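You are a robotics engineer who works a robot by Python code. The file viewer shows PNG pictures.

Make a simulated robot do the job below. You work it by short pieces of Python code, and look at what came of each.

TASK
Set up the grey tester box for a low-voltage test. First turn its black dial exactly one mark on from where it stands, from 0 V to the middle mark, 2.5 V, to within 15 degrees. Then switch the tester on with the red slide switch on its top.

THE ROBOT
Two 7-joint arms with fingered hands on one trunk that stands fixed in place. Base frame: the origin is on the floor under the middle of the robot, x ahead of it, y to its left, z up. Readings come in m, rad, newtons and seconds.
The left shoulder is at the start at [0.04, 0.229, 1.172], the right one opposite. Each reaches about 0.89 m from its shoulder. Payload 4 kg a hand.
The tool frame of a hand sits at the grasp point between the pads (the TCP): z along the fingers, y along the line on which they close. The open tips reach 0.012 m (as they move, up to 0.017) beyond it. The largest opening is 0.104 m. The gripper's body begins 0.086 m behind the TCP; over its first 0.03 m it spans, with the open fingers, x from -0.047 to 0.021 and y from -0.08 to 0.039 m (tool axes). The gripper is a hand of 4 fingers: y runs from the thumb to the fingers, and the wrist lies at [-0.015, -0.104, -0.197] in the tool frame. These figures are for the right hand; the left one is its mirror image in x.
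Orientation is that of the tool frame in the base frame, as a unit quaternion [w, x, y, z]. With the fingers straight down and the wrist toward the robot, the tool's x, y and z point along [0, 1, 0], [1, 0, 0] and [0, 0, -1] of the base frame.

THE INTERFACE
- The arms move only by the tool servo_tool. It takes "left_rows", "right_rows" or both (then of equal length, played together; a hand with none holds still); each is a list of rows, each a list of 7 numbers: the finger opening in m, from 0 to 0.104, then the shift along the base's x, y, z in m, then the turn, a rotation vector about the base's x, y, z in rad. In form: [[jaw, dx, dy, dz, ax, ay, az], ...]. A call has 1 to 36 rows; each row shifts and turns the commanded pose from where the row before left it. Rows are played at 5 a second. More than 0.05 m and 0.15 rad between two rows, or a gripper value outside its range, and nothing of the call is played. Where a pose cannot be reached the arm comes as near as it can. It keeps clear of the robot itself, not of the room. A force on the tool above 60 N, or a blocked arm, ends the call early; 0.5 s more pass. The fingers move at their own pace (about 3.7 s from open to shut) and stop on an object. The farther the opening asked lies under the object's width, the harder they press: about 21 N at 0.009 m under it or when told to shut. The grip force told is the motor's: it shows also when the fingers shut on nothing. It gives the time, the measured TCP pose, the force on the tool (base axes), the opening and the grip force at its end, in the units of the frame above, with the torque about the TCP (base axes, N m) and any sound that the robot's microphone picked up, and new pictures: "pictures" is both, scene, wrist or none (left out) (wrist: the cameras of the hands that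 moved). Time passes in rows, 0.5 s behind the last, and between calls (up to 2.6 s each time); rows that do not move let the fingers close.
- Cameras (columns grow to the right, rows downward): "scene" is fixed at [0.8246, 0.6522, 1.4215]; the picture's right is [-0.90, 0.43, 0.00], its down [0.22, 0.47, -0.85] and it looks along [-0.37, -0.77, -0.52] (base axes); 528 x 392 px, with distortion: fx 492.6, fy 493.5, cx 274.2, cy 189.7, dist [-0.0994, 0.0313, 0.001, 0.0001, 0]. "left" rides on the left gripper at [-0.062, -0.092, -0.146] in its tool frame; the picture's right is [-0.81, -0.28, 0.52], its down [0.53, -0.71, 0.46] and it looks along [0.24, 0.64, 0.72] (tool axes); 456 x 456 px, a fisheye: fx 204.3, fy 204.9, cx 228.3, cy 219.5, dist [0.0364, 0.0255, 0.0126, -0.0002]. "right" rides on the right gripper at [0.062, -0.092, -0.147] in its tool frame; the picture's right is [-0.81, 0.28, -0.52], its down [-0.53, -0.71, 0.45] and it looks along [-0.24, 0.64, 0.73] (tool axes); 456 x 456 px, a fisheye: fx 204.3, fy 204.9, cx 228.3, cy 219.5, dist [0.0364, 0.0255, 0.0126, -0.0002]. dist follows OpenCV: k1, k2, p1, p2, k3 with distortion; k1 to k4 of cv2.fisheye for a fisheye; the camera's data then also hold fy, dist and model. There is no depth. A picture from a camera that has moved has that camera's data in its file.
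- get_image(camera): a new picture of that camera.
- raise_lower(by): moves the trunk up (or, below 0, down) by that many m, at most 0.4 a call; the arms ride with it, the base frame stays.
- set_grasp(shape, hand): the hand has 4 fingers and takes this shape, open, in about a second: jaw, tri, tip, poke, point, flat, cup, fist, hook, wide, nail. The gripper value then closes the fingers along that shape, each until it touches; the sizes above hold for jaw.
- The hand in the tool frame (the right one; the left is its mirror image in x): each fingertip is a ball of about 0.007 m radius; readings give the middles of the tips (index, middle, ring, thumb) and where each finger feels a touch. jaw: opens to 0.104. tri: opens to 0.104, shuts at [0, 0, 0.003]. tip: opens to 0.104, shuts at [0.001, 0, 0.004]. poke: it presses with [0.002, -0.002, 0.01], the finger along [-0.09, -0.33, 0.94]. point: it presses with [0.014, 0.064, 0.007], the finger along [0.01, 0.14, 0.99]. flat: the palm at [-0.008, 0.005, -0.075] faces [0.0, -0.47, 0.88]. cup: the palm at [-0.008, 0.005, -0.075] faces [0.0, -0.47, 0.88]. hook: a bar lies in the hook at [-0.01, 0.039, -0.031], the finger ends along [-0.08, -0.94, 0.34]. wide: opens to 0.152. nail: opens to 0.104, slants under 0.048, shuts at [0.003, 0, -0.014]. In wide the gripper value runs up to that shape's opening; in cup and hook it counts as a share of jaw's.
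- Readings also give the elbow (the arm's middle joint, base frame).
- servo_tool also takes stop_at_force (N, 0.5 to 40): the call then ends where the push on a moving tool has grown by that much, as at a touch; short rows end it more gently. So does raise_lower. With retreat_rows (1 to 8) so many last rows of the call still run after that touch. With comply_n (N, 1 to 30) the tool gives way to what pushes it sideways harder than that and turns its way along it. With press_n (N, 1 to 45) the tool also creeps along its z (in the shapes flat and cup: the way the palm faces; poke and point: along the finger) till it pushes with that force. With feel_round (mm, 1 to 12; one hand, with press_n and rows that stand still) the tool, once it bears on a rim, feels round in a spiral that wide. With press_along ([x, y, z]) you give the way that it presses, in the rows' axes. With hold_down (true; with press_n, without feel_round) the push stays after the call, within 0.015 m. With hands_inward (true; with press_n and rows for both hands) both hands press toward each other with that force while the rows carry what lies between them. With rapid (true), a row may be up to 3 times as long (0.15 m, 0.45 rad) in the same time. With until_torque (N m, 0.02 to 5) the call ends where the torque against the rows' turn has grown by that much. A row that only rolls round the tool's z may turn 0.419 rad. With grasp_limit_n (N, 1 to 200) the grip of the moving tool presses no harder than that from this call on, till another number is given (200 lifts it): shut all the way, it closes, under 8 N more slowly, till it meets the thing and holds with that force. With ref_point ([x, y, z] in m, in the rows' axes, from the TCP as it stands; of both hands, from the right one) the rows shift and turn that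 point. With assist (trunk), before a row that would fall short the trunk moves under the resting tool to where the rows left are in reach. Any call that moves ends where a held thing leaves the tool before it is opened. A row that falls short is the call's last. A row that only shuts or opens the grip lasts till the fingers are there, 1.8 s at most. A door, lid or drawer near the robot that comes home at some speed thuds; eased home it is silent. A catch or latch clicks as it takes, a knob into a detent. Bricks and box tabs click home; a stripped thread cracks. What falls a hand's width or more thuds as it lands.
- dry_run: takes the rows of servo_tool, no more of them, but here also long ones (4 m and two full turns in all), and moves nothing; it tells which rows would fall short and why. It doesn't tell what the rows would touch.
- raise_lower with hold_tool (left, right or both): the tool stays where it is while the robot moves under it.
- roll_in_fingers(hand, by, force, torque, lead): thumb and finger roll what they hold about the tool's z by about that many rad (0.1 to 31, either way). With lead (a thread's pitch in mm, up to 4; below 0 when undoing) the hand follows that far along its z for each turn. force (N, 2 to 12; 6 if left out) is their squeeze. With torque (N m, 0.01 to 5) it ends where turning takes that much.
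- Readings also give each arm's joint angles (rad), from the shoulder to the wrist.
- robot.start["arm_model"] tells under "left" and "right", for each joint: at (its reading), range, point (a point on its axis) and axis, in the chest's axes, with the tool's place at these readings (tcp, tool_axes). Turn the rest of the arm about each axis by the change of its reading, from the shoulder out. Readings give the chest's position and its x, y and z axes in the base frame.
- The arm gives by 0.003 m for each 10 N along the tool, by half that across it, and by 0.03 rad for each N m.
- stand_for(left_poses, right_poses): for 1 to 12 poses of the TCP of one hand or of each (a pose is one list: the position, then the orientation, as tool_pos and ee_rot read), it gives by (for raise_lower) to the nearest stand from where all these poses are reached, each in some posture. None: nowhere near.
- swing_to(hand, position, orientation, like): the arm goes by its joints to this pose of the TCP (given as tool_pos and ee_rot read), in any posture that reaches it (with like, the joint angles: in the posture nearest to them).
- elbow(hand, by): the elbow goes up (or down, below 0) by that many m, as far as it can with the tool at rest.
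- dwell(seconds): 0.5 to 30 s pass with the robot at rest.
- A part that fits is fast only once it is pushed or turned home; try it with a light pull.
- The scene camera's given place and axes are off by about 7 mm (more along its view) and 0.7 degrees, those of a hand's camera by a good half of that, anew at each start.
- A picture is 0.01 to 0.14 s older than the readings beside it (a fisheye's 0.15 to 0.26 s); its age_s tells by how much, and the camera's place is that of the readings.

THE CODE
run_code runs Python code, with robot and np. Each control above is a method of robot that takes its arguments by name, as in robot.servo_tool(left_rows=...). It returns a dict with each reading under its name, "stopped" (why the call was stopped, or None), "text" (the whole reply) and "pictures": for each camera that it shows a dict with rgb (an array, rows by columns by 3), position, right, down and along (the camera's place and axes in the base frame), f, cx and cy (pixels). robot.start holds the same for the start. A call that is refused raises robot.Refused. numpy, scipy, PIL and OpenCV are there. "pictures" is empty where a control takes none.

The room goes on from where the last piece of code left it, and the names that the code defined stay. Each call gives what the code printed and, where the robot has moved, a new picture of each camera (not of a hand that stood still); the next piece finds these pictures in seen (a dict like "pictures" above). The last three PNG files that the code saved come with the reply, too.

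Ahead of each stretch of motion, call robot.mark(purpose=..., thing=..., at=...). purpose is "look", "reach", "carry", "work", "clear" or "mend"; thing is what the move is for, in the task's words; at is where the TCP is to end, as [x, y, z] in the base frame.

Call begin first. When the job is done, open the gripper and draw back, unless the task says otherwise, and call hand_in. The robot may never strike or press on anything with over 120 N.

Request:
begin()

```text
The code runs in /workdir/runs/start0.
t: 0.0
left_tool_pos: [0.5279, 0.3376, 1.0943]
left_ee_rot: [-0.002, 0.707, 0.707, 0.0]
left_contact_force: [0.1, 0.2, -0.2]
left_wrist_torque: [-0.01, -0.01, -0.01]
left_finger_gap: 0.1035
left_grasp_force: 0.1
left_shape: jaw
left_fingertips: [[-0.0061, 0.0581, 0.0032], [0.0114, 0.0584, 0.0038], [0.0289, 0.0604, -0.0002], [0.0001, -0.0584, 0.0023]]
left_joint angles: [1.038, 1.014, -0.468, 2.012, 1.087, -1.761, 0.627]
left_elbow: [0.2207, 0.5142, 1.0977]
right_tool_pos: [0.6125, -0.1338, 1.1629]
right_ee_rot: [0.0, 0.709, 0.705, -0.001]
right_contact_force: [0.1, 0.2, 0.4]
right_wrist_torque: [0.02, -0.01, -0.02]
right_finger_gap: 0.1036
right_grasp_force: 0.0
right_shape: jaw
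right_fingertips: [[0.0064, 0.0581, 0.0033], [-0.0107, 0.0578, 0.0046], [-0.0284, 0.0589, -0.0001], [-0.0001, -0.0588, 0.0027]]
right_joint angles: [1.653, 0.543, -1.1, 1.634, -2.054, 1.733, -2.208]
right_elbow: [0.3465, -0.3842, 1.2111]
trunk travel left (down, up): [-0.378, 0.129]
chest position: [0.0168, -0.0012, 1.1728]
chest axes: [[0.9999, 0.0, -0.0137], [0.0, 1.0, 0.0], [0.0137, 0.0, 0.9999]]
at 0 s; pictures: scene, right, left
```

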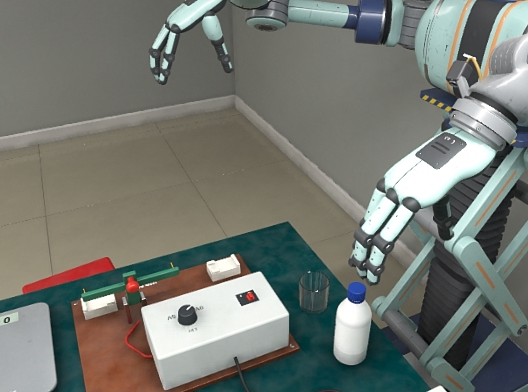

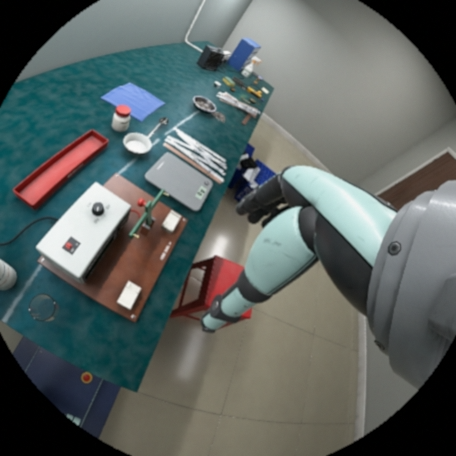

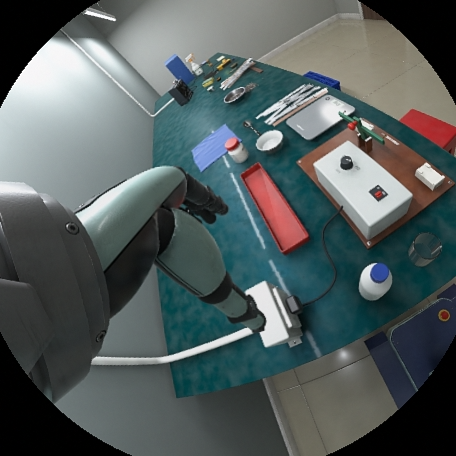

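```python
import cv2
from PIL import Image
print(robot.start.keys())
P0=robot.start['pictures']
for k,p in P0.items():
    print(k,{a:b for a,b in p.items() if a!='rgb'})
def crop(p,x0,y0,x1,y1,s,name):
    im=Image.fromarray(np.asarray(p['rgb']).astype(np.uint8)).crop((x0,y0,x1,y1)).resize(((x1-x0)*s,(y1-y0)*s),Image.BICUBIC)
    im.save(name)
crop(P0['scene'],130,260,300,392,6,'a.png')
crop(P0['left'],300,125,430,250,8,'b.png')
crop(P0['right'],25,170,145,290,8,'c.png')
print(robot.start['arm_model'])
```

```text
dict_keys(['stopped', 'text', 't', 'left_tool_pos', 'left_ee_rot', 'left_contact_force', 'left_wrist_torque', 'left_finger_gap', 'left_grasp_force', 'left_shape', 'left_fingertips', 'left_joint angles', 'left_elbow', 'right_tool_pos', 'right_ee_rot', 'right_contact_force', 'right_wrist_torque', 'right_finger_gap', 'right_grasp_force', 'right_shape', 'right_fingertips', 'right_joint angles', 'right_elbow', 'trunk travel left (down, up)', 'chest position', 'chest axes', 'pictures', 'arm_model'])
scene {'position': array([0.8246, 0.6522, 1.4215]), 'right': array([-0.904 ,  0.4275,  0.    ]), 'down': array([ 0.2224,  0.4704, -0.854 ]), 'along': array([-0.3651, -0.772 , -0.5203]), 'f': 492.6, 'cx': 274.2, 'cy': 189.7, 'fy': 493.5, 'dist': array([-0.0994,  0.0313,  0.001 ,  0.0001,  0.    ]), 'model': 'radial', 'age_s': 0.032}
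right {'position': array([ 0.5209, -0.0713,  1.311 ]), 'right': array([ 0.272 , -0.8106,  0.5186]), 'down': array([-0.7157, -0.5306, -0.4541]), 'along': array([ 0.6432, -0.2476, -0.7246]), 'f': 204.3, 'cx': 228.3, 'cy': 219.5, 'fy': 204.9, 'dist': array([ 0.0364,  0.0255,  0.0126, -0.0002]), 'model': 'fisheye', 'age_s': 0.213}
left {'position': array([0.4354, 0.2752, 1.2406]), 'right': array([-0.2757, -0.8084, -0.5201]), 'down': array([-0.7136,  0.5345, -0.4528]), 'along': array([ 0.6441,  0.2464, -0.7242]), 'f': 204.3, 'cx': 228.3, 'cy': 219.5, 'fy': 204.9, 'dist': array([ 0.0364,  0.0255,  0.0126, -0.0002]), 'model': 'fisheye', 'age_s': 0.204}
{'left': {'at': [1.03812, 1.01369, -0.46792, 2.01184, 1.08821, -1.76156, 0.6264], 'range': [[-1.15192, 2.96706], [-0.40143, 2.56563], [-2.56563, 2.56563], [0.03491, 2.51327], [-2.86234, 2.86234], [-2.00713, 2.00713], [-3.00197, 3.00197]], 'point': [[0.024, 0.1579, 0.0007], [0.024, 0.2289, 0.0007], [0.0714, 0.3166, -0.0264], [0.2057, 0.5141, -0.0719], [0.2794, 0.476, -0.0067], [0.3877, 0.352, 0.1308], [0.4219, 0.3521, 0.0877]], 'axis': [[0.0, -1.0, 0.0], [0.496, 0.0, 0.8683], [-0.4591, -0.8488, 0.2622], [0.4341, -0.4719, -0.7674], [-0.5049, 0.578, -0.6411], [-0.4594, -0.8087, -0.3673], [-0.6218, -0.0025, 0.7832]], 'slides': [False, False, False, False, False, False, False], 'tcp': [0.4971, 0.3376, -0.0638], 'tool_axes': [[0.0003, 1.0, 0.0035], [0.9997, -0.0004, 0.0253], [0.0253, 0.0035, -0.9997]]}, 'right': {'at': [1.653, 0.54367, -1.09903, 1.6338, -2.05425, 1.73294, -2.20714], 'range': [[-1.15192, 2.96706], [-0.40143, 2.56563], [-2.56563, 2.56563], [0.03491, 2.51327], [-2.86234, 2.86234], [-2.00713, 2.00713], [-3.00197, 3.00197]], 'point': [[0.024, -0.1579, 0.0007], [0.024, -0.2289, 0.0007], [0.112, -0.2824, 0.0092], [0.3301, -0.3839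, 0.044], [0.3932, -0.3181, 0.097], [0.4705, -0.1479, 0.2021], [0.5048, -0.148, 0.1591]], 'axis': [[0.0, -1.0, 0.0], [0.0957, 0.0, -0.9954], [0.8519, -0.5172, 0.0819], [-0.3193, -0.389, 0.8642], [0.3606, 0.7934, 0.4904], [-0.6276, 0.5953, -0.5017], [0.6227, -0.003, -0.7824]], 'slides': [False, False, False, False, False, False, False], 'tcp': [0.5802, -0.1335, 0.0077], 'tool_axes': [[0.0029, 1.0, -0.0015], [0.9996, -0.0029, 0.0265], [0.0265, -0.0015, -0.9996]]}}
at 0 s; pictures: a.png, b.png, c.png
```

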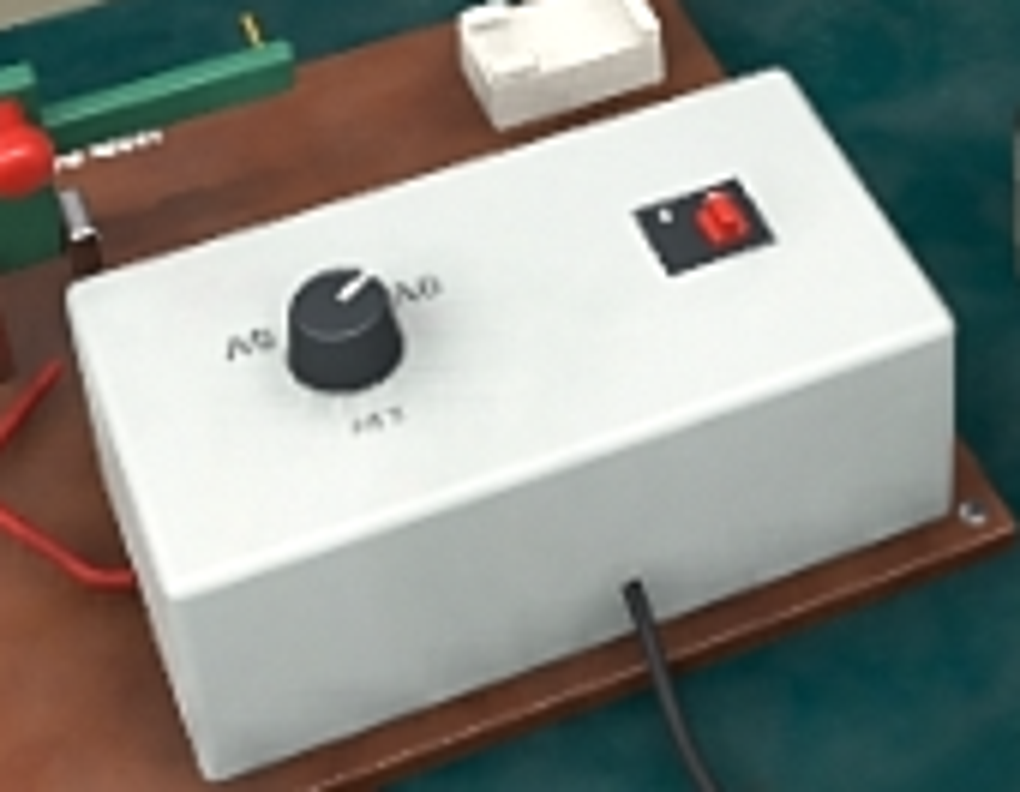

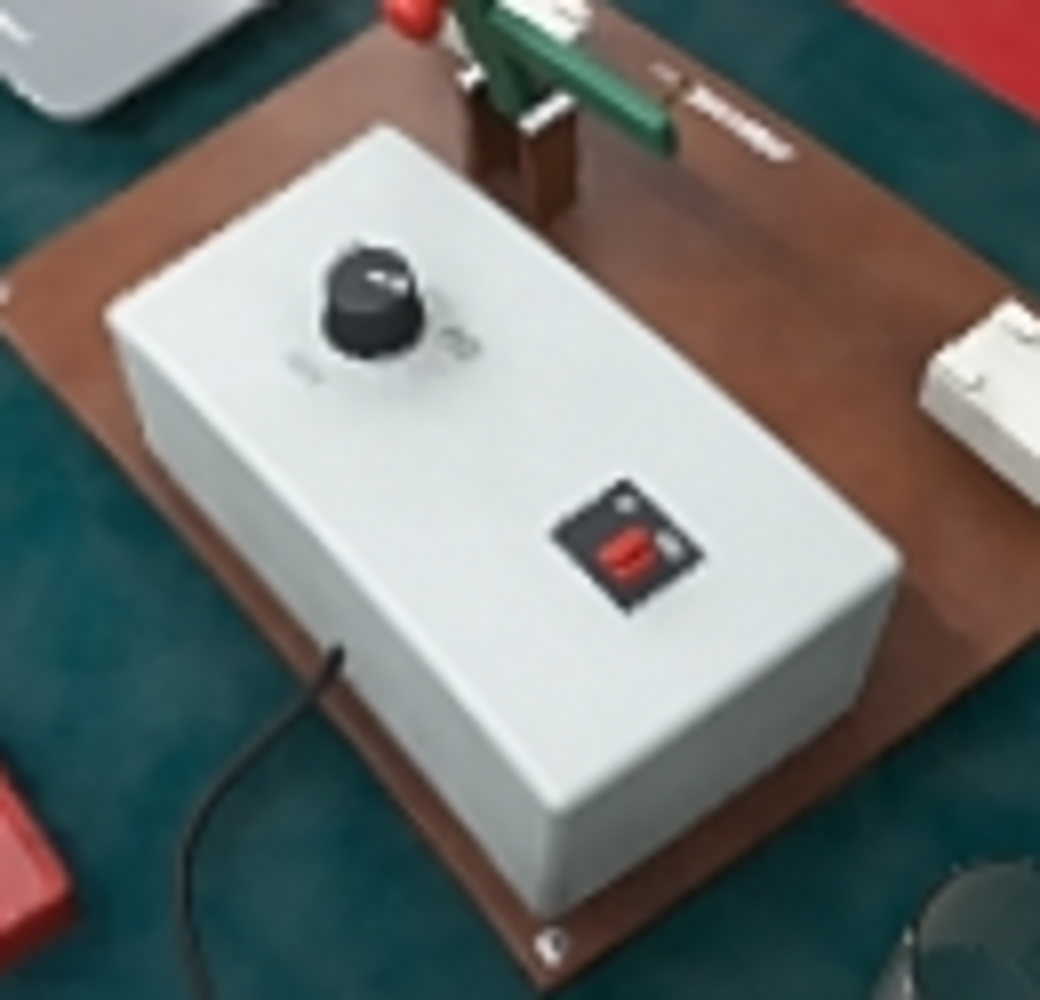

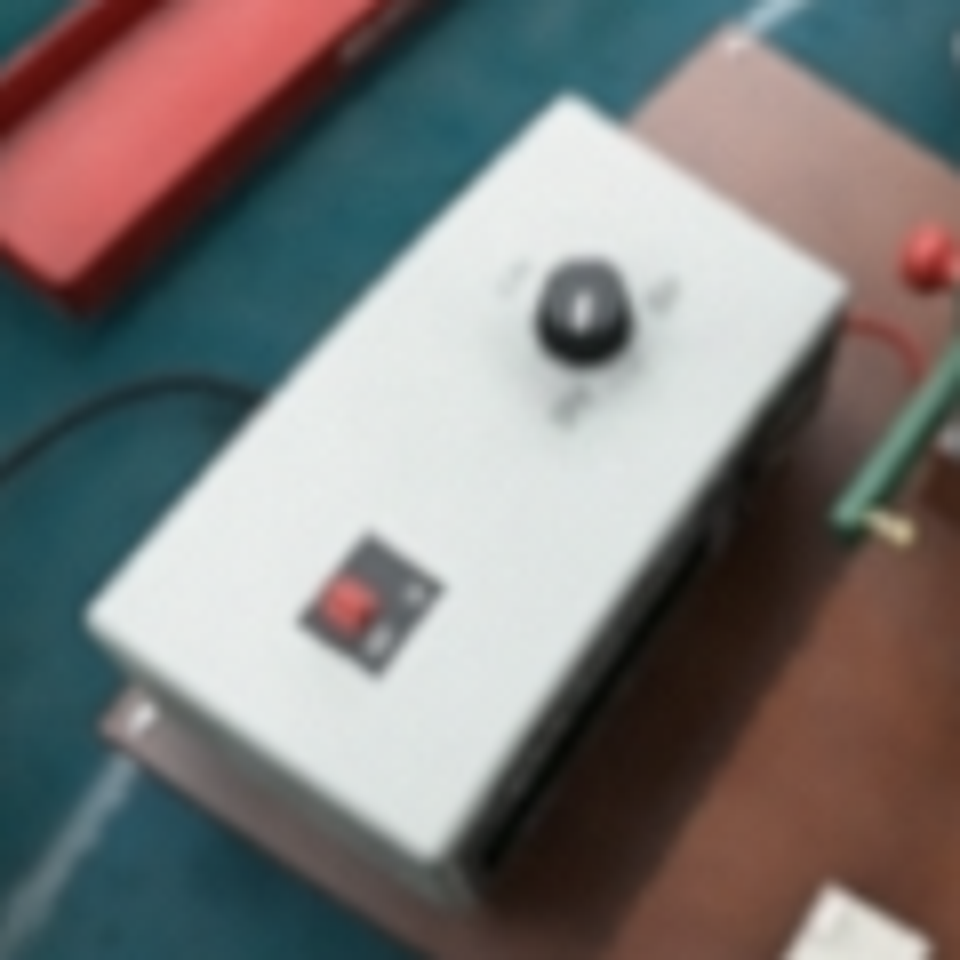

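```python
from scipy.spatial.transform import Rotation as Rot
from scipy.optimize import least_squares
def Kof(p): return np.array([[p['f'],0,p['cx']],[0,p['fy'],p['cy']],[0,0,1.]])
def Rof(p):
    R=np.array([p['right'],p['down'],p['along']],float).T
    u,s,vt=np.linalg.svd(R); return u@vt
def ray(p,uv):
    pt=np.array([[uv]],float)
    if p['model']=='fisheye': n=cv2.fisheye.undistortPoints(pt,Kof(p),np.array(p['dist'],float))[0,0]
    else: n=cv2.undistortPoints(pt,Kof(p),np.array(p['dist'],float))[0,0]
    d=Rof(p)@np.array([n[0],n[1],1.]); return np.array(p['position'],float),d/np.linalg.norm(d)
def proj(p,X):
    X=np.atleast_2d(np.array(X,float)); Y=(X-p['position'])@Rof(p)
    if p['model']=='fisheye':
        r=np.hypot(Y[:,0],Y[:,1]); th=np.arctan2(r,Y[:,2]); k=p['dist']
        td=th*(1+k[0]*th**2+k[1]*th**4+k[2]*th**6+k[3]*th**8)
        return np.c_[p['cx']+p['f']*td*Y[:,0]/r,p['cy']+p['fy']*td*Y[:,1]/r]
    return cv2.projectPoints(Y,np.zeros(3),np.zeros(3),Kof(p),np.array(p['dist'],float))[0][:,0]
def tri(obs):
    A=np.zeros((3,3));b=np.zeros(3);rs=[ray(p,uv) for p,uv in obs]
    for o,d in rs:
        M=np.eye(3)-np.outer(d,d);A+=M;b+=M@o
    X=np.linalg.solve(A,b)
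    return X,[round(float(np.linalg.norm(np.cross(X-o,d))),4) for o,d in rs]
def onz(p,uv,z):
    o,d=ray(p,uv); return o+d*(z-o[2])/d[2]
S=lambda x,y:(130+x/6-.5,260+y/6-.5)
L=lambda x,y:(300+x/8-.5,125+y/8-.5)
Rr=lambda x,y:(25+x/8-.5,170+y/8-.5)
pts={'cFL':(S(172,598),L(104,316),Rr(568,90)),
'cFR':(S(66,287),L(383,122),Rr(848,286)),
'cNL':(S(955,322),L(556,812),Rr(83,618)),
'cNR':(S(781,66),L(903,560),Rr(428,868)),
'dialtop':(S(340,300),L(372,281),Rr(587,290)),
'pFL':(S(671,277),L(550,533),Rr(370,531)),
'pFR':(S(632,208),L(627,477),Rr(445,586)),
'pNL':(S(777,242),L(628,613),Rr(298,620)),
'pNR':(S(738,176),L(706,553),Rr(378,680)),
'red':(S(722,214),L(628,551),Rr(347,603))}
X0={}
for k,(a,b,c) in pts.items():
    X,e=tri([(P0['scene'],a),(P0['left'],b),(P0['right'],c)]);X0[k]=X
    X2,e2=tri([(P0['left'],b),(P0['right'],c)])
    print(k,X.round(4),e,X2.round(4),e2)
```

```text
cFL [0.7827 0.1479 0.8487] [0.0097, 0.0005, 0.0094] [0.7919 0.146  0.8433] [0.0033, 0.0033]
cFR [0.782  0.0327 0.85  ] [0.0095, 0.0023, 0.0074] [0.7894 0.0293 0.8469] [0.0013, 0.0013]
cNL [0.5694 0.1481 0.8481] [0.0078, 0.0018, 0.0065] [0.5736 0.146  0.8452] [0.002, 0.002]
cNR [0.5685 0.0325 0.8477] [0.0078, 0.0024, 0.0056] [0.5725 0.0297 0.8457] [0.001, 0.001]
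dialtop [0.7198 0.089  0.869 ] [0.0092, 0.001, 0.0087] [0.7267 0.0862 0.8654] [0.0033, 0.0033]
pFL [0.6322 0.0996 0.8495] [0.0092, 0.002, 0.0077] [0.6375 0.0967 0.8468] [0.0026, 0.0026]
pFR [0.6318 0.0723 0.8509] [0.0084, 0.0016, 0.0071] [0.6368 0.0695 0.8482] [0.0022, 0.0022]
pNL [0.6009 0.0998 0.8495] [0.0091, 0.0022, 0.0075] [0.6058 0.0969 0.8473] [0.0026, 0.0026]
pNR [0.6006 0.0721 0.8503] [0.009, 0.0023, 0.007] [0.6056 0.0691 0.8476] [0.0017, 0.0017]
red [0.6119 0.0898 0.8554] [0.0083, 0.0018, 0.0067] [0.6167 0.0872 0.8528] [0.002, 0.002]
at 0 s; pictures: none, as the robot has not moved
```

```python
def adj(p,v):
    q=dict(p);R=Rot.from_rotvec(v[3:]).as_matrix()@Rof(p)
    q['position']=np.array(p['position'])+v[:3];q['right'],q['down'],q['along']=R.T;return q
names=list(pts)
cams=['scene','left','right']
def res(v):
    r=[];X=v[18:].reshape(-1,3)
    for i,c in enumerate(cams):
        w=v[6*i:6*i+6];q=adj(P0[c],w)
        r+=list(((proj(q,X)-np.array([pts[n][i] for n in names]))/0.4).ravel())
        s=1 if i==0 else .55
        r+=list(w[:3]/(0.005*s))+list(w[3:]/(np.radians(0.5)*s))
    return r
sol=least_squares(res,np.r_[np.zeros(18),np.concatenate([X0[n] for n in names])])
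print(sol.cost,sol.x[:18].reshape(3,6).round(4))
XB=dict(zip(names,sol.x[18:].reshape(-1,3)))
for n in names: print(n,XB[n].round(4))
C0={c:adj(P0[c],sol.x[6*i:6*i+6]) for i,c in enumerate(cams)}
def top(p,cx,cy,z,half,n=600):
    u=np.linspace(half,-half,n)
    gx,gy=np.meshgrid(cx+u,cy+u,indexing='ij')
    uv=proj(p,np.c_[gx.ravel(),gy.ravel(),np.full(n*n,z)]).reshape(n,n,2).astype(np.float32)
    return cv2.remap(np.asarray(p['rgb']).astype(np.uint8),uv[...,0],uv[...,1],cv2.INTER_CUBIC)
zt=np.mean([XB[k][2] for k in ['pFL','pFR','pNL','pNR']])-0.0005
d=XB['dialtop']
Image.fromarray(np.vstack([np.hstack([top(C0[c],d[0],d[1],z,0.04,400) for c in cams]) for z in (zt,d[2])])).save('a.png')
Image.fromarray(np.hstack([top(C0[c],0.62,0.086,zt,0.03,400) for c in cams])).save('b.png')
crop(P0['scene'],0,0,528,392,3,'c.png')
```

```text
10.630057433035061 [[ 0.0052 -0.0011  0.0027 -0.0074 -0.0093 -0.001 ]
 [-0.0001 -0.0007  0.0016 -0.0002 -0.0006 -0.0015]
 [-0.0015  0.001  -0.0025 -0.001   0.0032  0.0053]]
cFL [0.7846 0.1453 0.8496]
cFR [0.7842 0.0301 0.8512]
cNL [0.571  0.1446 0.8488]
cNR [0.5703 0.0294 0.8493]
dialtop [0.7216 0.0863 0.8701]
pFL [0.6338 0.0965 0.8504]
pFR [0.6336 0.0691 0.8521]
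pNL [0.6025 0.0966 0.8504]
pNR [0.6022 0.069  0.8516]
red [0.6137 0.0866 0.8565]
at 0 s; pictures: a.png, b.png, c.png
```

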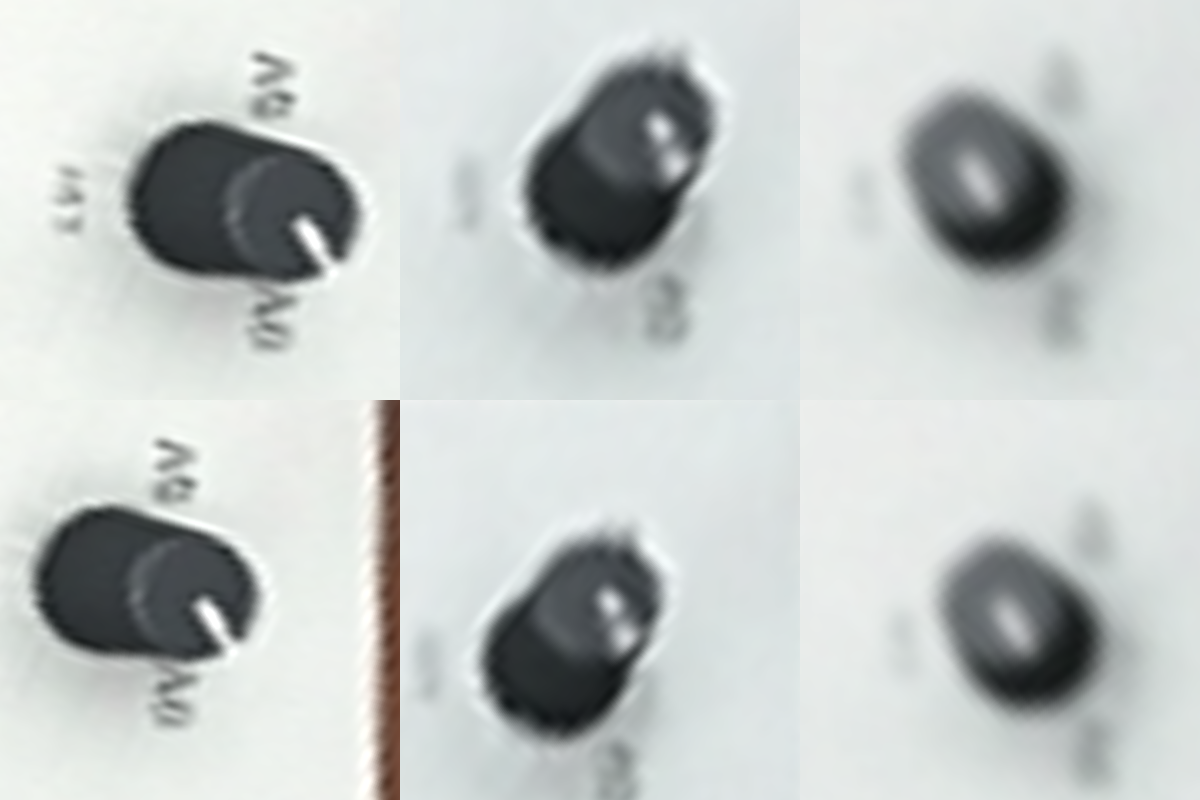

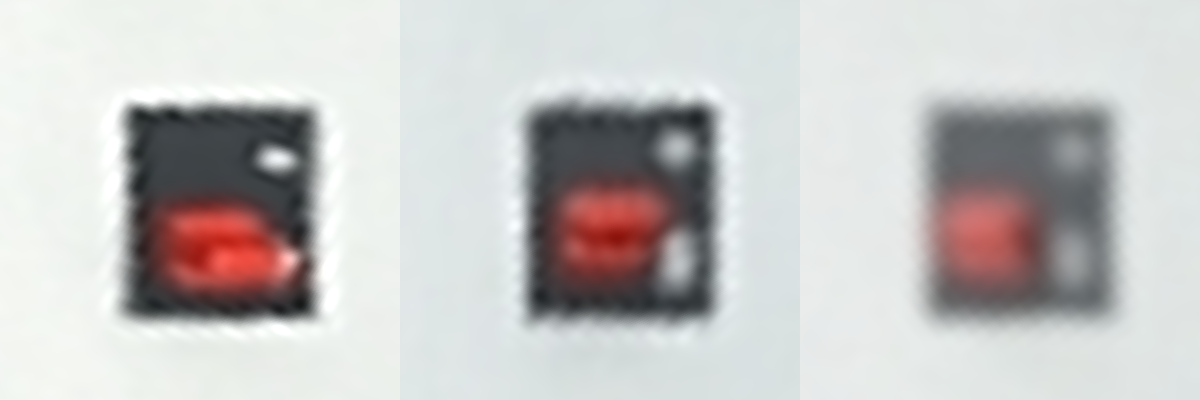

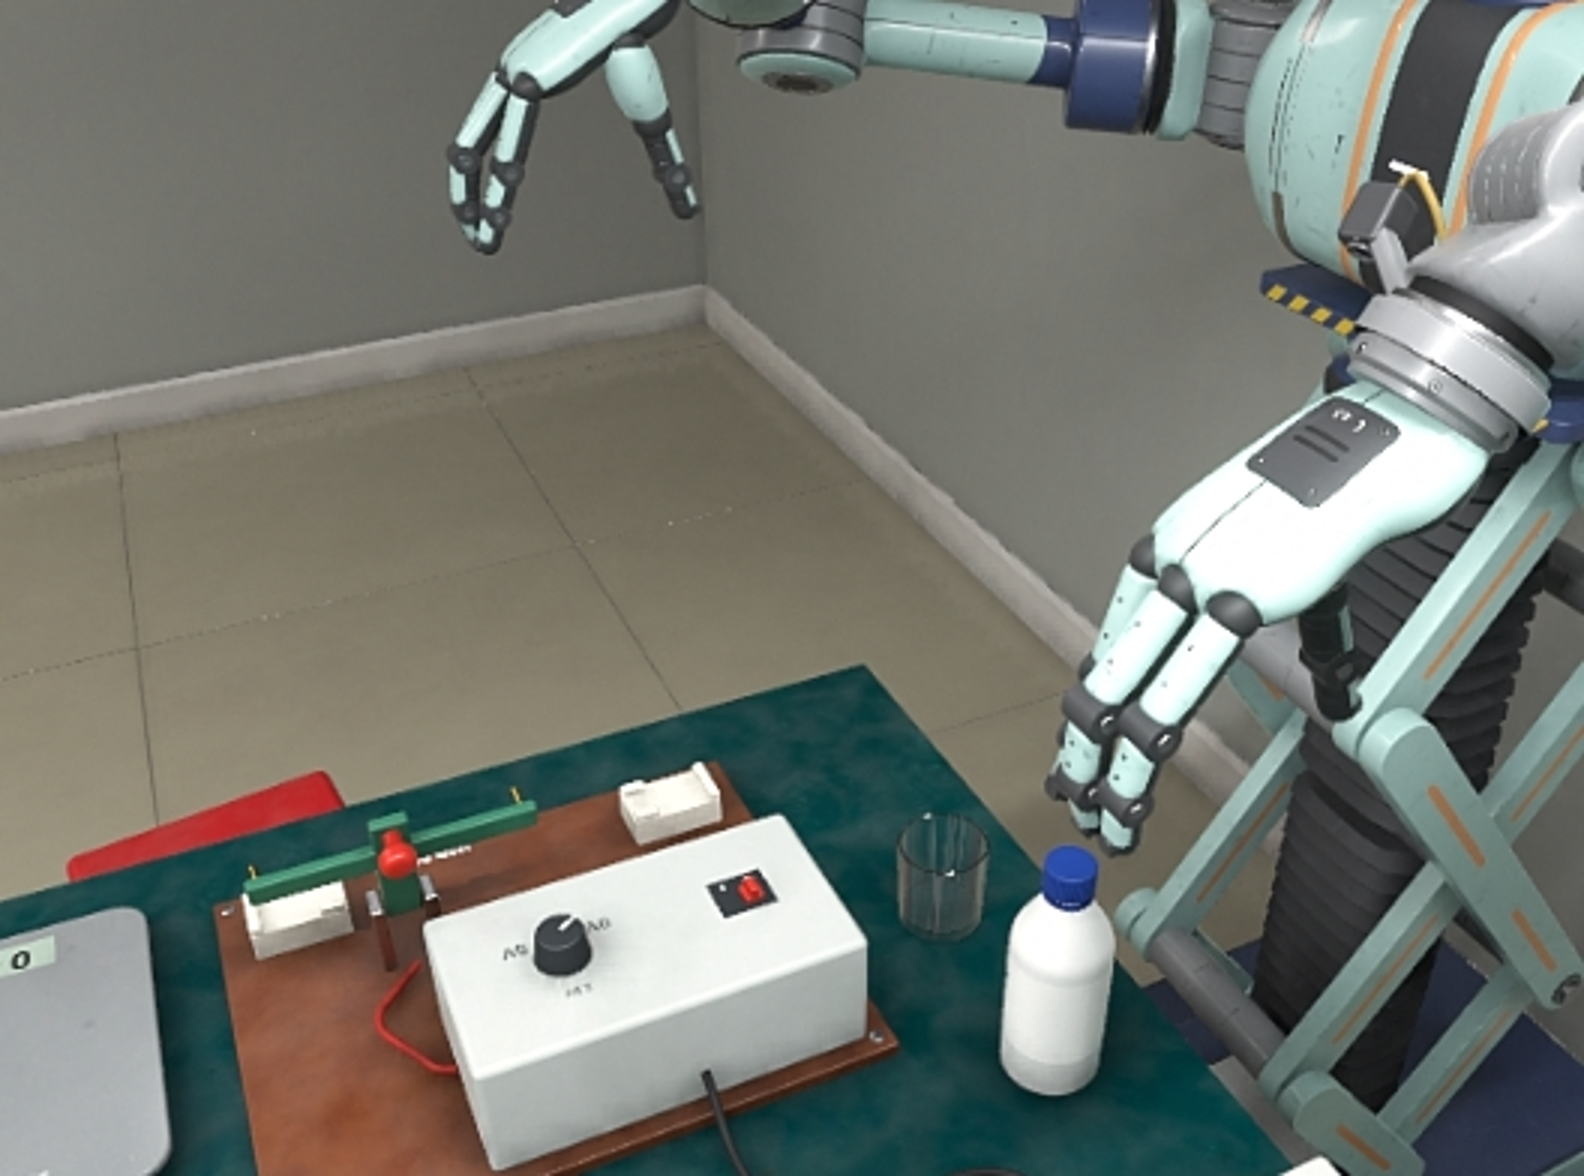

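```python
print('redball',tri([(C0['scene'],(132,285)),(C0['left'],L(412,8)),(C0['right'],Rr(930,255))]))
print('bottle cap',tri([(C0['scene'],(356,287)),(C0['left'],(379.5,270.5))]))
D=XB['dialtop'].copy()
for hand,yaws in (('left',(30,45,60,75)),('right',(60,90,110))):
    p=np.array(robot.start[hand+'_tool_pos'])
    for y0 in yaws:
        rows=[[0.055,*(np.array([D[0],D[1],0.93])-p),0,0,np.radians(y0)],[0.055,0,0,-0.06,0,0,0]]+[[0.02,0,0,0,0,0,-np.radians(22)]]*6
        r=robot.dry_run(**{hand+'_rows':[[float(x) for x in a] for a in rows]})
        print(hand,y0,r['text'])
```

```text
redball (array([0.78848129, 0.00934512, 0.88416916]), [0.0, 0.0001, 0.0001])
bottle cap (array([0.48148107, 0.19458798, 0.90939027]), [0.0004, 0.0004])
left 30 left hand would fall short: row 7, 8 (row 7: the arm is stretched; short by 0.001 m and 0.192 rad; no clear posture reaches the last pose from here; with assist the robot looks for a place from which the rows are in reach)
left fingertips at the last pose, as now bent (base frame): [[0.701, 0.031, 0.867], [0.717, 0.026, 0.866], [0.734, 0.022, 0.87], [0.731, 0.144, 0.868]]
left 45 left hand would fall short: row 8 (row 8: the arm is stretched; short by 0.001 m and 0.332 rad; no clear posture reaches the last pose from here; it does with the tool turned by [0.035, -0.524, 0.0] rad about the base axes; with assist the robot looks for a place from which the rows are in reach)
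left fingertips at the last pose, as now bent (base frame): [[0.716, 0.028, 0.867], [0.733, 0.028, 0.866], [0.75, 0.028, 0.87], [0.716, 0.145, 0.868]]
left 60 left hand would fall short: row 8 (row 8: the arm is stretched; short by 0.001 m and 0.07 rad; the last pose is in reach with the trunk moved by -0.05 m; with assist the robot looks for a place from which the rows are in reach)
left fingertips at the last pose, as now bent (base frame): [[0.731, 0.029, 0.867], [0.748, 0.034, 0.866], [0.764, 0.038, 0.87], [0.701, 0.142, 0.868]]
left 75 left hand would fall short: row 1, 2, 3 (row 1: the arm is stretched; short by 0.019 m and 0.07 rad; another posture of the arm reaches the last pose; with assist the robot looks for a place from which the rows are in reach)
left fingertips at the last pose, as now bent (base frame): [[0.745, 0.034, 0.867], [0.76, 0.043, 0.866], [0.775, 0.051, 0.87], [0.687, 0.136, 0.868]]
right 60 right hand would fall short: row 1, 2, 3, 6, 7, 8 (row 1: joint 7 at its end (1 is at the shoulder); short by 0.101 m and 0.314 rad; no clear posture reaches the last pose from here; with assist the robot looks for a place from which the rows are in reach)
right fingertips at the last pose, as now bent (base frame): [[0.743, 0.033, 0.868], [0.727, 0.027, 0.867], [0.711, 0.022, 0.871], [0.701, 0.142, 0.869]]
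right 90 right hand would fall short: row 1, 2, 3, 4, 5, 7, 8 (row 1: joint 7 at its end (1 is at the shoulder); short by 0.175 m and 0.82 rad; no clear posture reaches the last pose from here; with assist the robot looks for a place from which the rows are in reach)
right fingertips at the last pose, as now bent (base frame): [[0.766, 0.052, 0.868], [0.756, 0.039, 0.867], [0.744, 0.026, 0.871], [0.676, 0.126, 0.869]]
right 110 right hand would fall short: row 1, 2, 3, 4, 5, 6, 8 (row 1: joint 7 at its end (1 is at the shoulder); short by 0.205 m and 1.152 rad; no clear posture reaches the last pose from here; it does with the tool turned by [0.489, -0.192, 0.0] rad about the base axes; with assist the robot looks for a place from which the rows are in reach)
right fingertips at the last pose, as now bent (base frame): [[0.775, 0.07, 0.868], [0.77, 0.054, 0.867], [0.763, 0.038, 0.871], [0.665, 0.109, 0.869]]
at 0 s; pictures: scene
```

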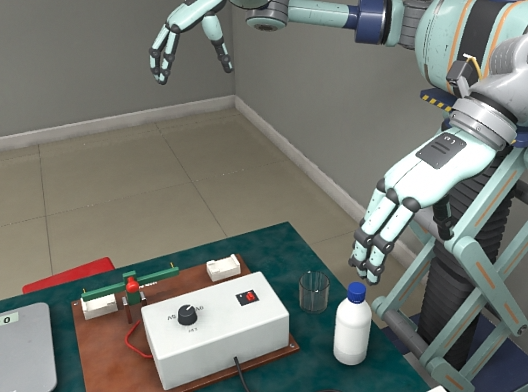

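```python
am=robot.start['arm_model']['left']
pt=np.array(am['point']);ax=np.array(am['axis'])
for q4 in (0.035,0.2,0.4,0.6,0.8,1.0):
    w=pt[3]+Rot.from_rotvec(ax[3]*(q4-am['at'][3])).apply(pt[5]-pt[3]); print(q4,np.linalg.norm(w-pt[1]).round(4))
R0=Rot.from_matrix(np.array([[0,1,0],[1,0,0],[0,0,-1.]]).T)
sh=np.array([0.0408,0.2277,1.1738])
for tilt in (0,10,20):
  for dz in (0,-0.1):
    out=[]
    for y in (65,56,30,0,-30,-64,-75):
        R=Rot.from_euler('z',y,degrees=True)*Rot.from_euler('y',-tilt,degrees=True)*R0
        w=np.array([D[0],D[1],0.867])+R.apply([0.015,-0.104,-0.197])
        out.append(np.linalg.norm(w-sh-[0,0,dz]).round(3))
    print(tilt,dz,out)
def q_of(R): x=R.as_quat(); return [float(x[3]),float(x[0]),float(x[1]),float(x[2])]
for ys in ((56,0,-64),(58,0,-72),(60,0,-76)):
    print(ys,robot.stand_for(left_poses=[[float(D[0]),float(D[1]),0.867]+q_of(Rot.from_euler('z',y,degrees=True)*R0) for y in ys])['text'])
```

```text
0.035 0.661
0.2 0.6628
0.4 0.659
0.6 0.6486
0.8 0.6317
1.0 0.6086
0 0 [np.float64(0.673), np.float64(0.658), np.float64(0.62), np.float64(0.601), np.float64(0.613), np.float64(0.659), np.float64(0.678)]
0 -0.1 [np.float64(0.664), np.float64(0.648), np.float64(0.611), np.float64(0.591), np.float64(0.603), np.float64(0.65), np.float64(0.669)]
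10 0 [np.float64(0.675), np.float64(0.654), np.float64(0.603), np.float64(0.574), np.float64(0.588), np.float64(0.648), np.float64(0.673)]
10 -0.1 [np.float64(0.663), np.float64(0.642), np.float64(0.59), np.float64(0.56), np.float64(0.574), np.float64(0.635), np.float64(0.661)]
20 0 [np.float64(0.68), np.float64(0.655), np.float64(0.592), np.float64(0.554), np.float64(0.569), np.float64(0.642), np.float64(0.672)]
20 -0.1 [np.float64(0.664), np.float64(0.639), np.float64(0.574), np.float64(0.534), np.float64(0.55), np.float64(0.625), np.float64(0.655)]
(56, 0, -64) by: None
(58, 0, -72) by: None
(60, 0, -76) by: None
at 0 s; pictures: scene
```

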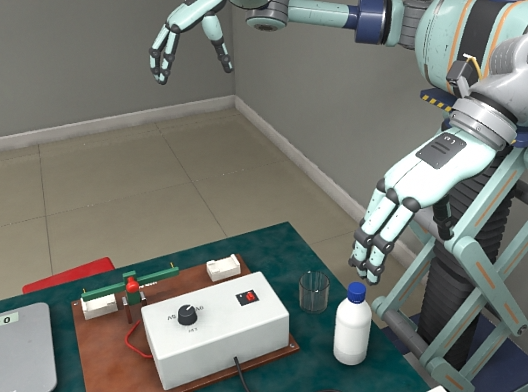

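```python
robot.mark(purpose="reach",thing="black dial",at=[float(D[0]),float(D[1]),0.867])
r=robot.set_grasp(shape="tri",hand="left")
r=robot.raise_lower(by=-0.08);print(r['text'])
def fl(rows): return [[float(x) for x in a] for a in rows]
p=np.array(r['left_tool_pos'])
for y0 in (56,60,63):
    rows=[[0.055,*(np.array([D[0],D[1],0.91])-p),0,0,np.radians(y0)],[0.055,0,0,-0.043,0,0,0]]+[[0.02,0,0,0,0,0,-np.radians(20)]]*6+[[0.02,0,0,0,0,0,-np.radians(4)]]*4
    print(y0,robot.dry_run(left_rows=fl(rows))['text'])
```

```text
t: 2.5
left_tool_pos: [0.5269, 0.3375, 1.0159]
left_ee_rot: [-0.003, 0.707, 0.707, 0.0]
left_contact_force: [-0.5, 0.4, 1.0]
left_wrist_torque: [0.01, 0.02, 0.01]
left_finger_gap: 0.102
left_grasp_force: 0.0
left_shape: tri
left_fingertips: [[-0.0095, 0.0585, 0.0031], [0.0085, 0.0599, 0.0033], [0.0243, -0.0078, -0.0558], [0.0004, -0.0604, 0.002]]
left_joint angles: [1.051, 1.012, -0.476, 2.005, 1.091, -1.765, 0.627]
left_elbow: [0.221, 0.5129, 1.0211]
right_tool_pos: [0.6121, -0.1344, 1.084]
right_ee_rot: [0.0, 0.709, 0.705, -0.001]
right_contact_force: [0.2, 0.1, -0.1]
right_wrist_torque: [-0.02, 0.03, 0.0]
right_finger_gap: 0.1036
right_grasp_force: 0.0
right_shape: jaw
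right_fingertips: [[0.0064, 0.0581, 0.0033], [-0.0107, 0.0578, 0.0046], [-0.0284, 0.0589, -0.0001], [-0.0001, -0.0588, 0.0027]]
right_joint angles: [1.66, 0.541, -1.101, 1.625, -2.051, 1.733, -2.211]
right_elbow: [0.3469, -0.3857, 1.1292]
trunk travel left (down, up): [-0.298, 0.209]
chest position: [0.0162, -0.0006, 1.091]
chest axes: [[0.9999, 0.0, -0.0134], [0.0, 1.0, 0.0], [0.0134, 0.0, 0.9999]]
56 left hand would fall short: row 11, 12 (row 11: the arm is stretched; short by 0.001 m and 0.052 rad; no clear posture reaches the last pose from here; it does with the tool turned by [0.087, -0.524, 0.0] rad about the base axes; with assist the robot looks for a place from which the rows are in reach)
left fingertips at the last pose, as now bent (base frame): [[0.721, 0.028, 0.863], [0.739, 0.03, 0.862], [0.743, 0.097, 0.921], [0.71, 0.145, 0.864]]
60 left hand would fall short: row 12 (row 12: the arm is stretched; short by 0.001 m and 0.052 rad; no clear posture reaches the last pose from here; it does with the tool turned by [0.122, -0.506, 0.0] rad about the base axes; with assist the robot looks for a place from which the rows are in reach)
left fingertips at the last pose, as now bent (base frame): [[0.725, 0.028, 0.863], [0.743, 0.031, 0.862], [0.742, 0.099, 0.921], [0.705, 0.145, 0.864]]
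63 every row is in reach
left fingertips at the last pose, as now bent (base frame): [[0.728, 0.028, 0.863], [0.746, 0.033, 0.862], [0.742, 0.1, 0.921], [0.702, 0.144, 0.864]]
at 2 s; pictures: scene, right, left
```

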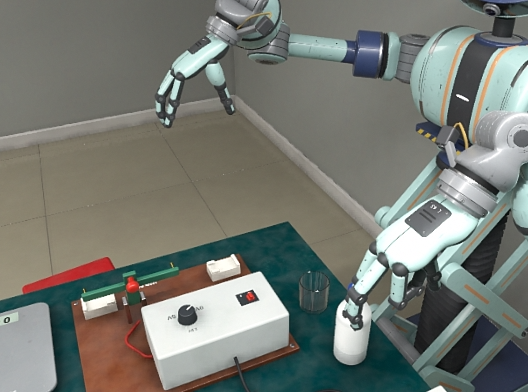

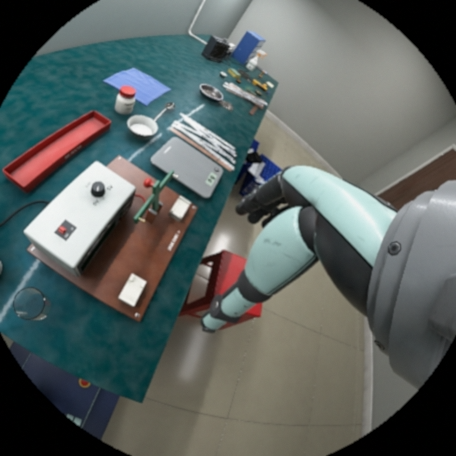

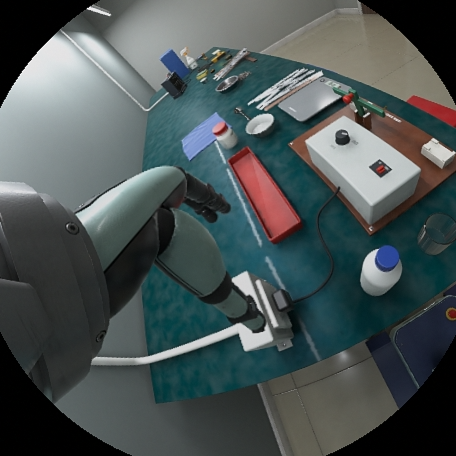

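```python
P1=dict(seen)
def Rq(q): return Rot.from_quat([q[1],q[2],q[3],q[0]])
def Ry(y): return Rot.from_euler('z',y,degrees=True)*R0
def ease(n):
    t=np.linspace(0,1,n+1); return t*t*(3-2*t)
def rows_to(r,pos,R,jaw,n,zlate=False):
    p=np.array(r['left_tool_pos']);dp=np.array(pos)-p
    rv=(R*Rq(r['left_ee_rot']).inv()).as_rotvec()
    s=ease(n);sz=s**2 if zlate else s
    return fl([[jaw,dp[0]*a,dp[1]*a,dp[2]*b,*(rv*a)] for a,b in zip(np.diff(s),np.diff(sz))])
def show(r):
    print('\n'.join(l for l in r['text'].split('\n') if not l.startswith(('right','chest axes','trunk'))))
    R=Rq(r['left_ee_rot']);print('rot',np.degrees((R*R0.inv()).as_euler('xyz')).round(1))
    print('tips',(np.array(r['left_tool_pos'])+R.apply(r['left_fingertips'])).round(4).tolist())
rows=rows_to(r,[D[0],D[1],0.905],Ry(56),0.055,14,True)
r=robot.servo_tool(left_rows=rows);show(r)
```

```text
t: 6.2
left_tool_pos: [0.7203, 0.0869, 0.9042]
left_ee_rot: [-0.004, 0.293, 0.956, 0.0]
left_contact_force: [0.2, 0.1, 0.2]
left_wrist_torque: [-0.01, 0.02, 0.02]
left_finger_gap: 0.0542
left_grasp_force: 0.0
left_shape: tri
left_fingertips: [[-0.0091, 0.0343, 0.0037], [0.009, 0.0341, 0.0037], [0.024, -0.0064, -0.0565], [0.0008, -0.0343, 0.0034]]
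left_joint angles: [1.447, -0.019, -1.168, 0.764, 0.522, -1.789, 1.562]
left_elbow: [0.3851, 0.1925, 1.0643]
left joints allow a turn about the tool's z of: [2.094, 0.0]
chest position: [0.0143, 0.0006, 1.095]
rot [ 0.4  0.1 55.9]
tips [[0.747, 0.1102, 0.9004], [0.7319, 0.1202, 0.9005], [0.6973, 0.0949, 0.9609], [0.7004, 0.0589, 0.9009]]
at 6 s; pictures: scene, left
```

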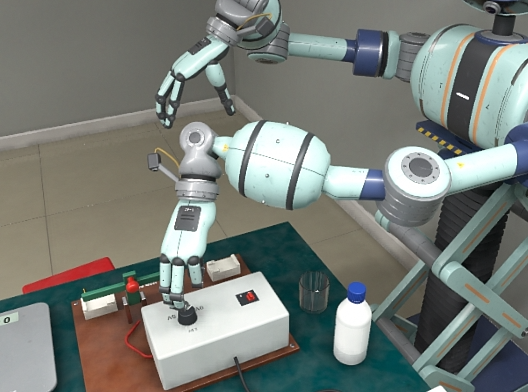

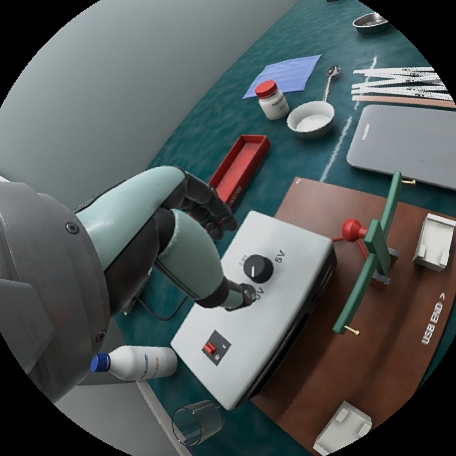

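```python
P2=dict(seen);r2=r
crop(P2['left'],160,200,350,420,5,'a.png')
crop(P2['left'],190,235,300,375,8,'b.png')
def tipsW(r): return np.array(r['left_tool_pos'])+Rq(r['left_ee_rot']).apply(r['left_fingertips'])
def overlay(p,X,box,s,name):
    x0,y0,x1,y1=box
    im=np.array(Image.fromarray(np.asarray(p['rgb']).astype(np.uint8)).crop(box).resize(((x1-x0)*s,(y1-y0)*s),Image.BICUBIC))
    for u,v in proj(p,X): cv2.circle(im,(int((u+.5-x0)*s),int((v+.5-y0)*s)),3,(255,255,0),-1)
    Image.fromarray(im).save(name)
overlay(adj(P2['scene'],sol.x[:6]),np.vstack([tipsW(r),D]),(140,250,230,340),10,'c.png')
q=adj(P2['left'],sol.x[6:12])
for n in names:
    u=proj(P2['left'],XB[n])[0]; print(n,((u+.5-[160,200])*5).round(),((u+.5-[190,235])*8).round())
print(((proj(P2['left'],tipsW(r))+.5-[160,200])*5).round())
```

```text
cFL [429.  57.] [ 447. -189.]
cFR [841. 209.] [1105.   54.]
cNL [ 22. 733.] [-204.  893.]
cNR [ 303. 1082.] [ 245. 1452.]
dialtop [440. 344.] [464. 271.]
pFL [247. 668.] [156. 789.]
pFR [323. 745.] [276. 912.]
pNL [180. 770.] [ 48. 951.]
pNR [251. 852.] [ 162. 1084.]
red [214. 764.] [102. 942.]
[[347. 139.]
 [275. 186.]
 [ 23. 288.]
 [412. 477.]]
at 6 s; pictures: a.png, b.png, c.png
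```

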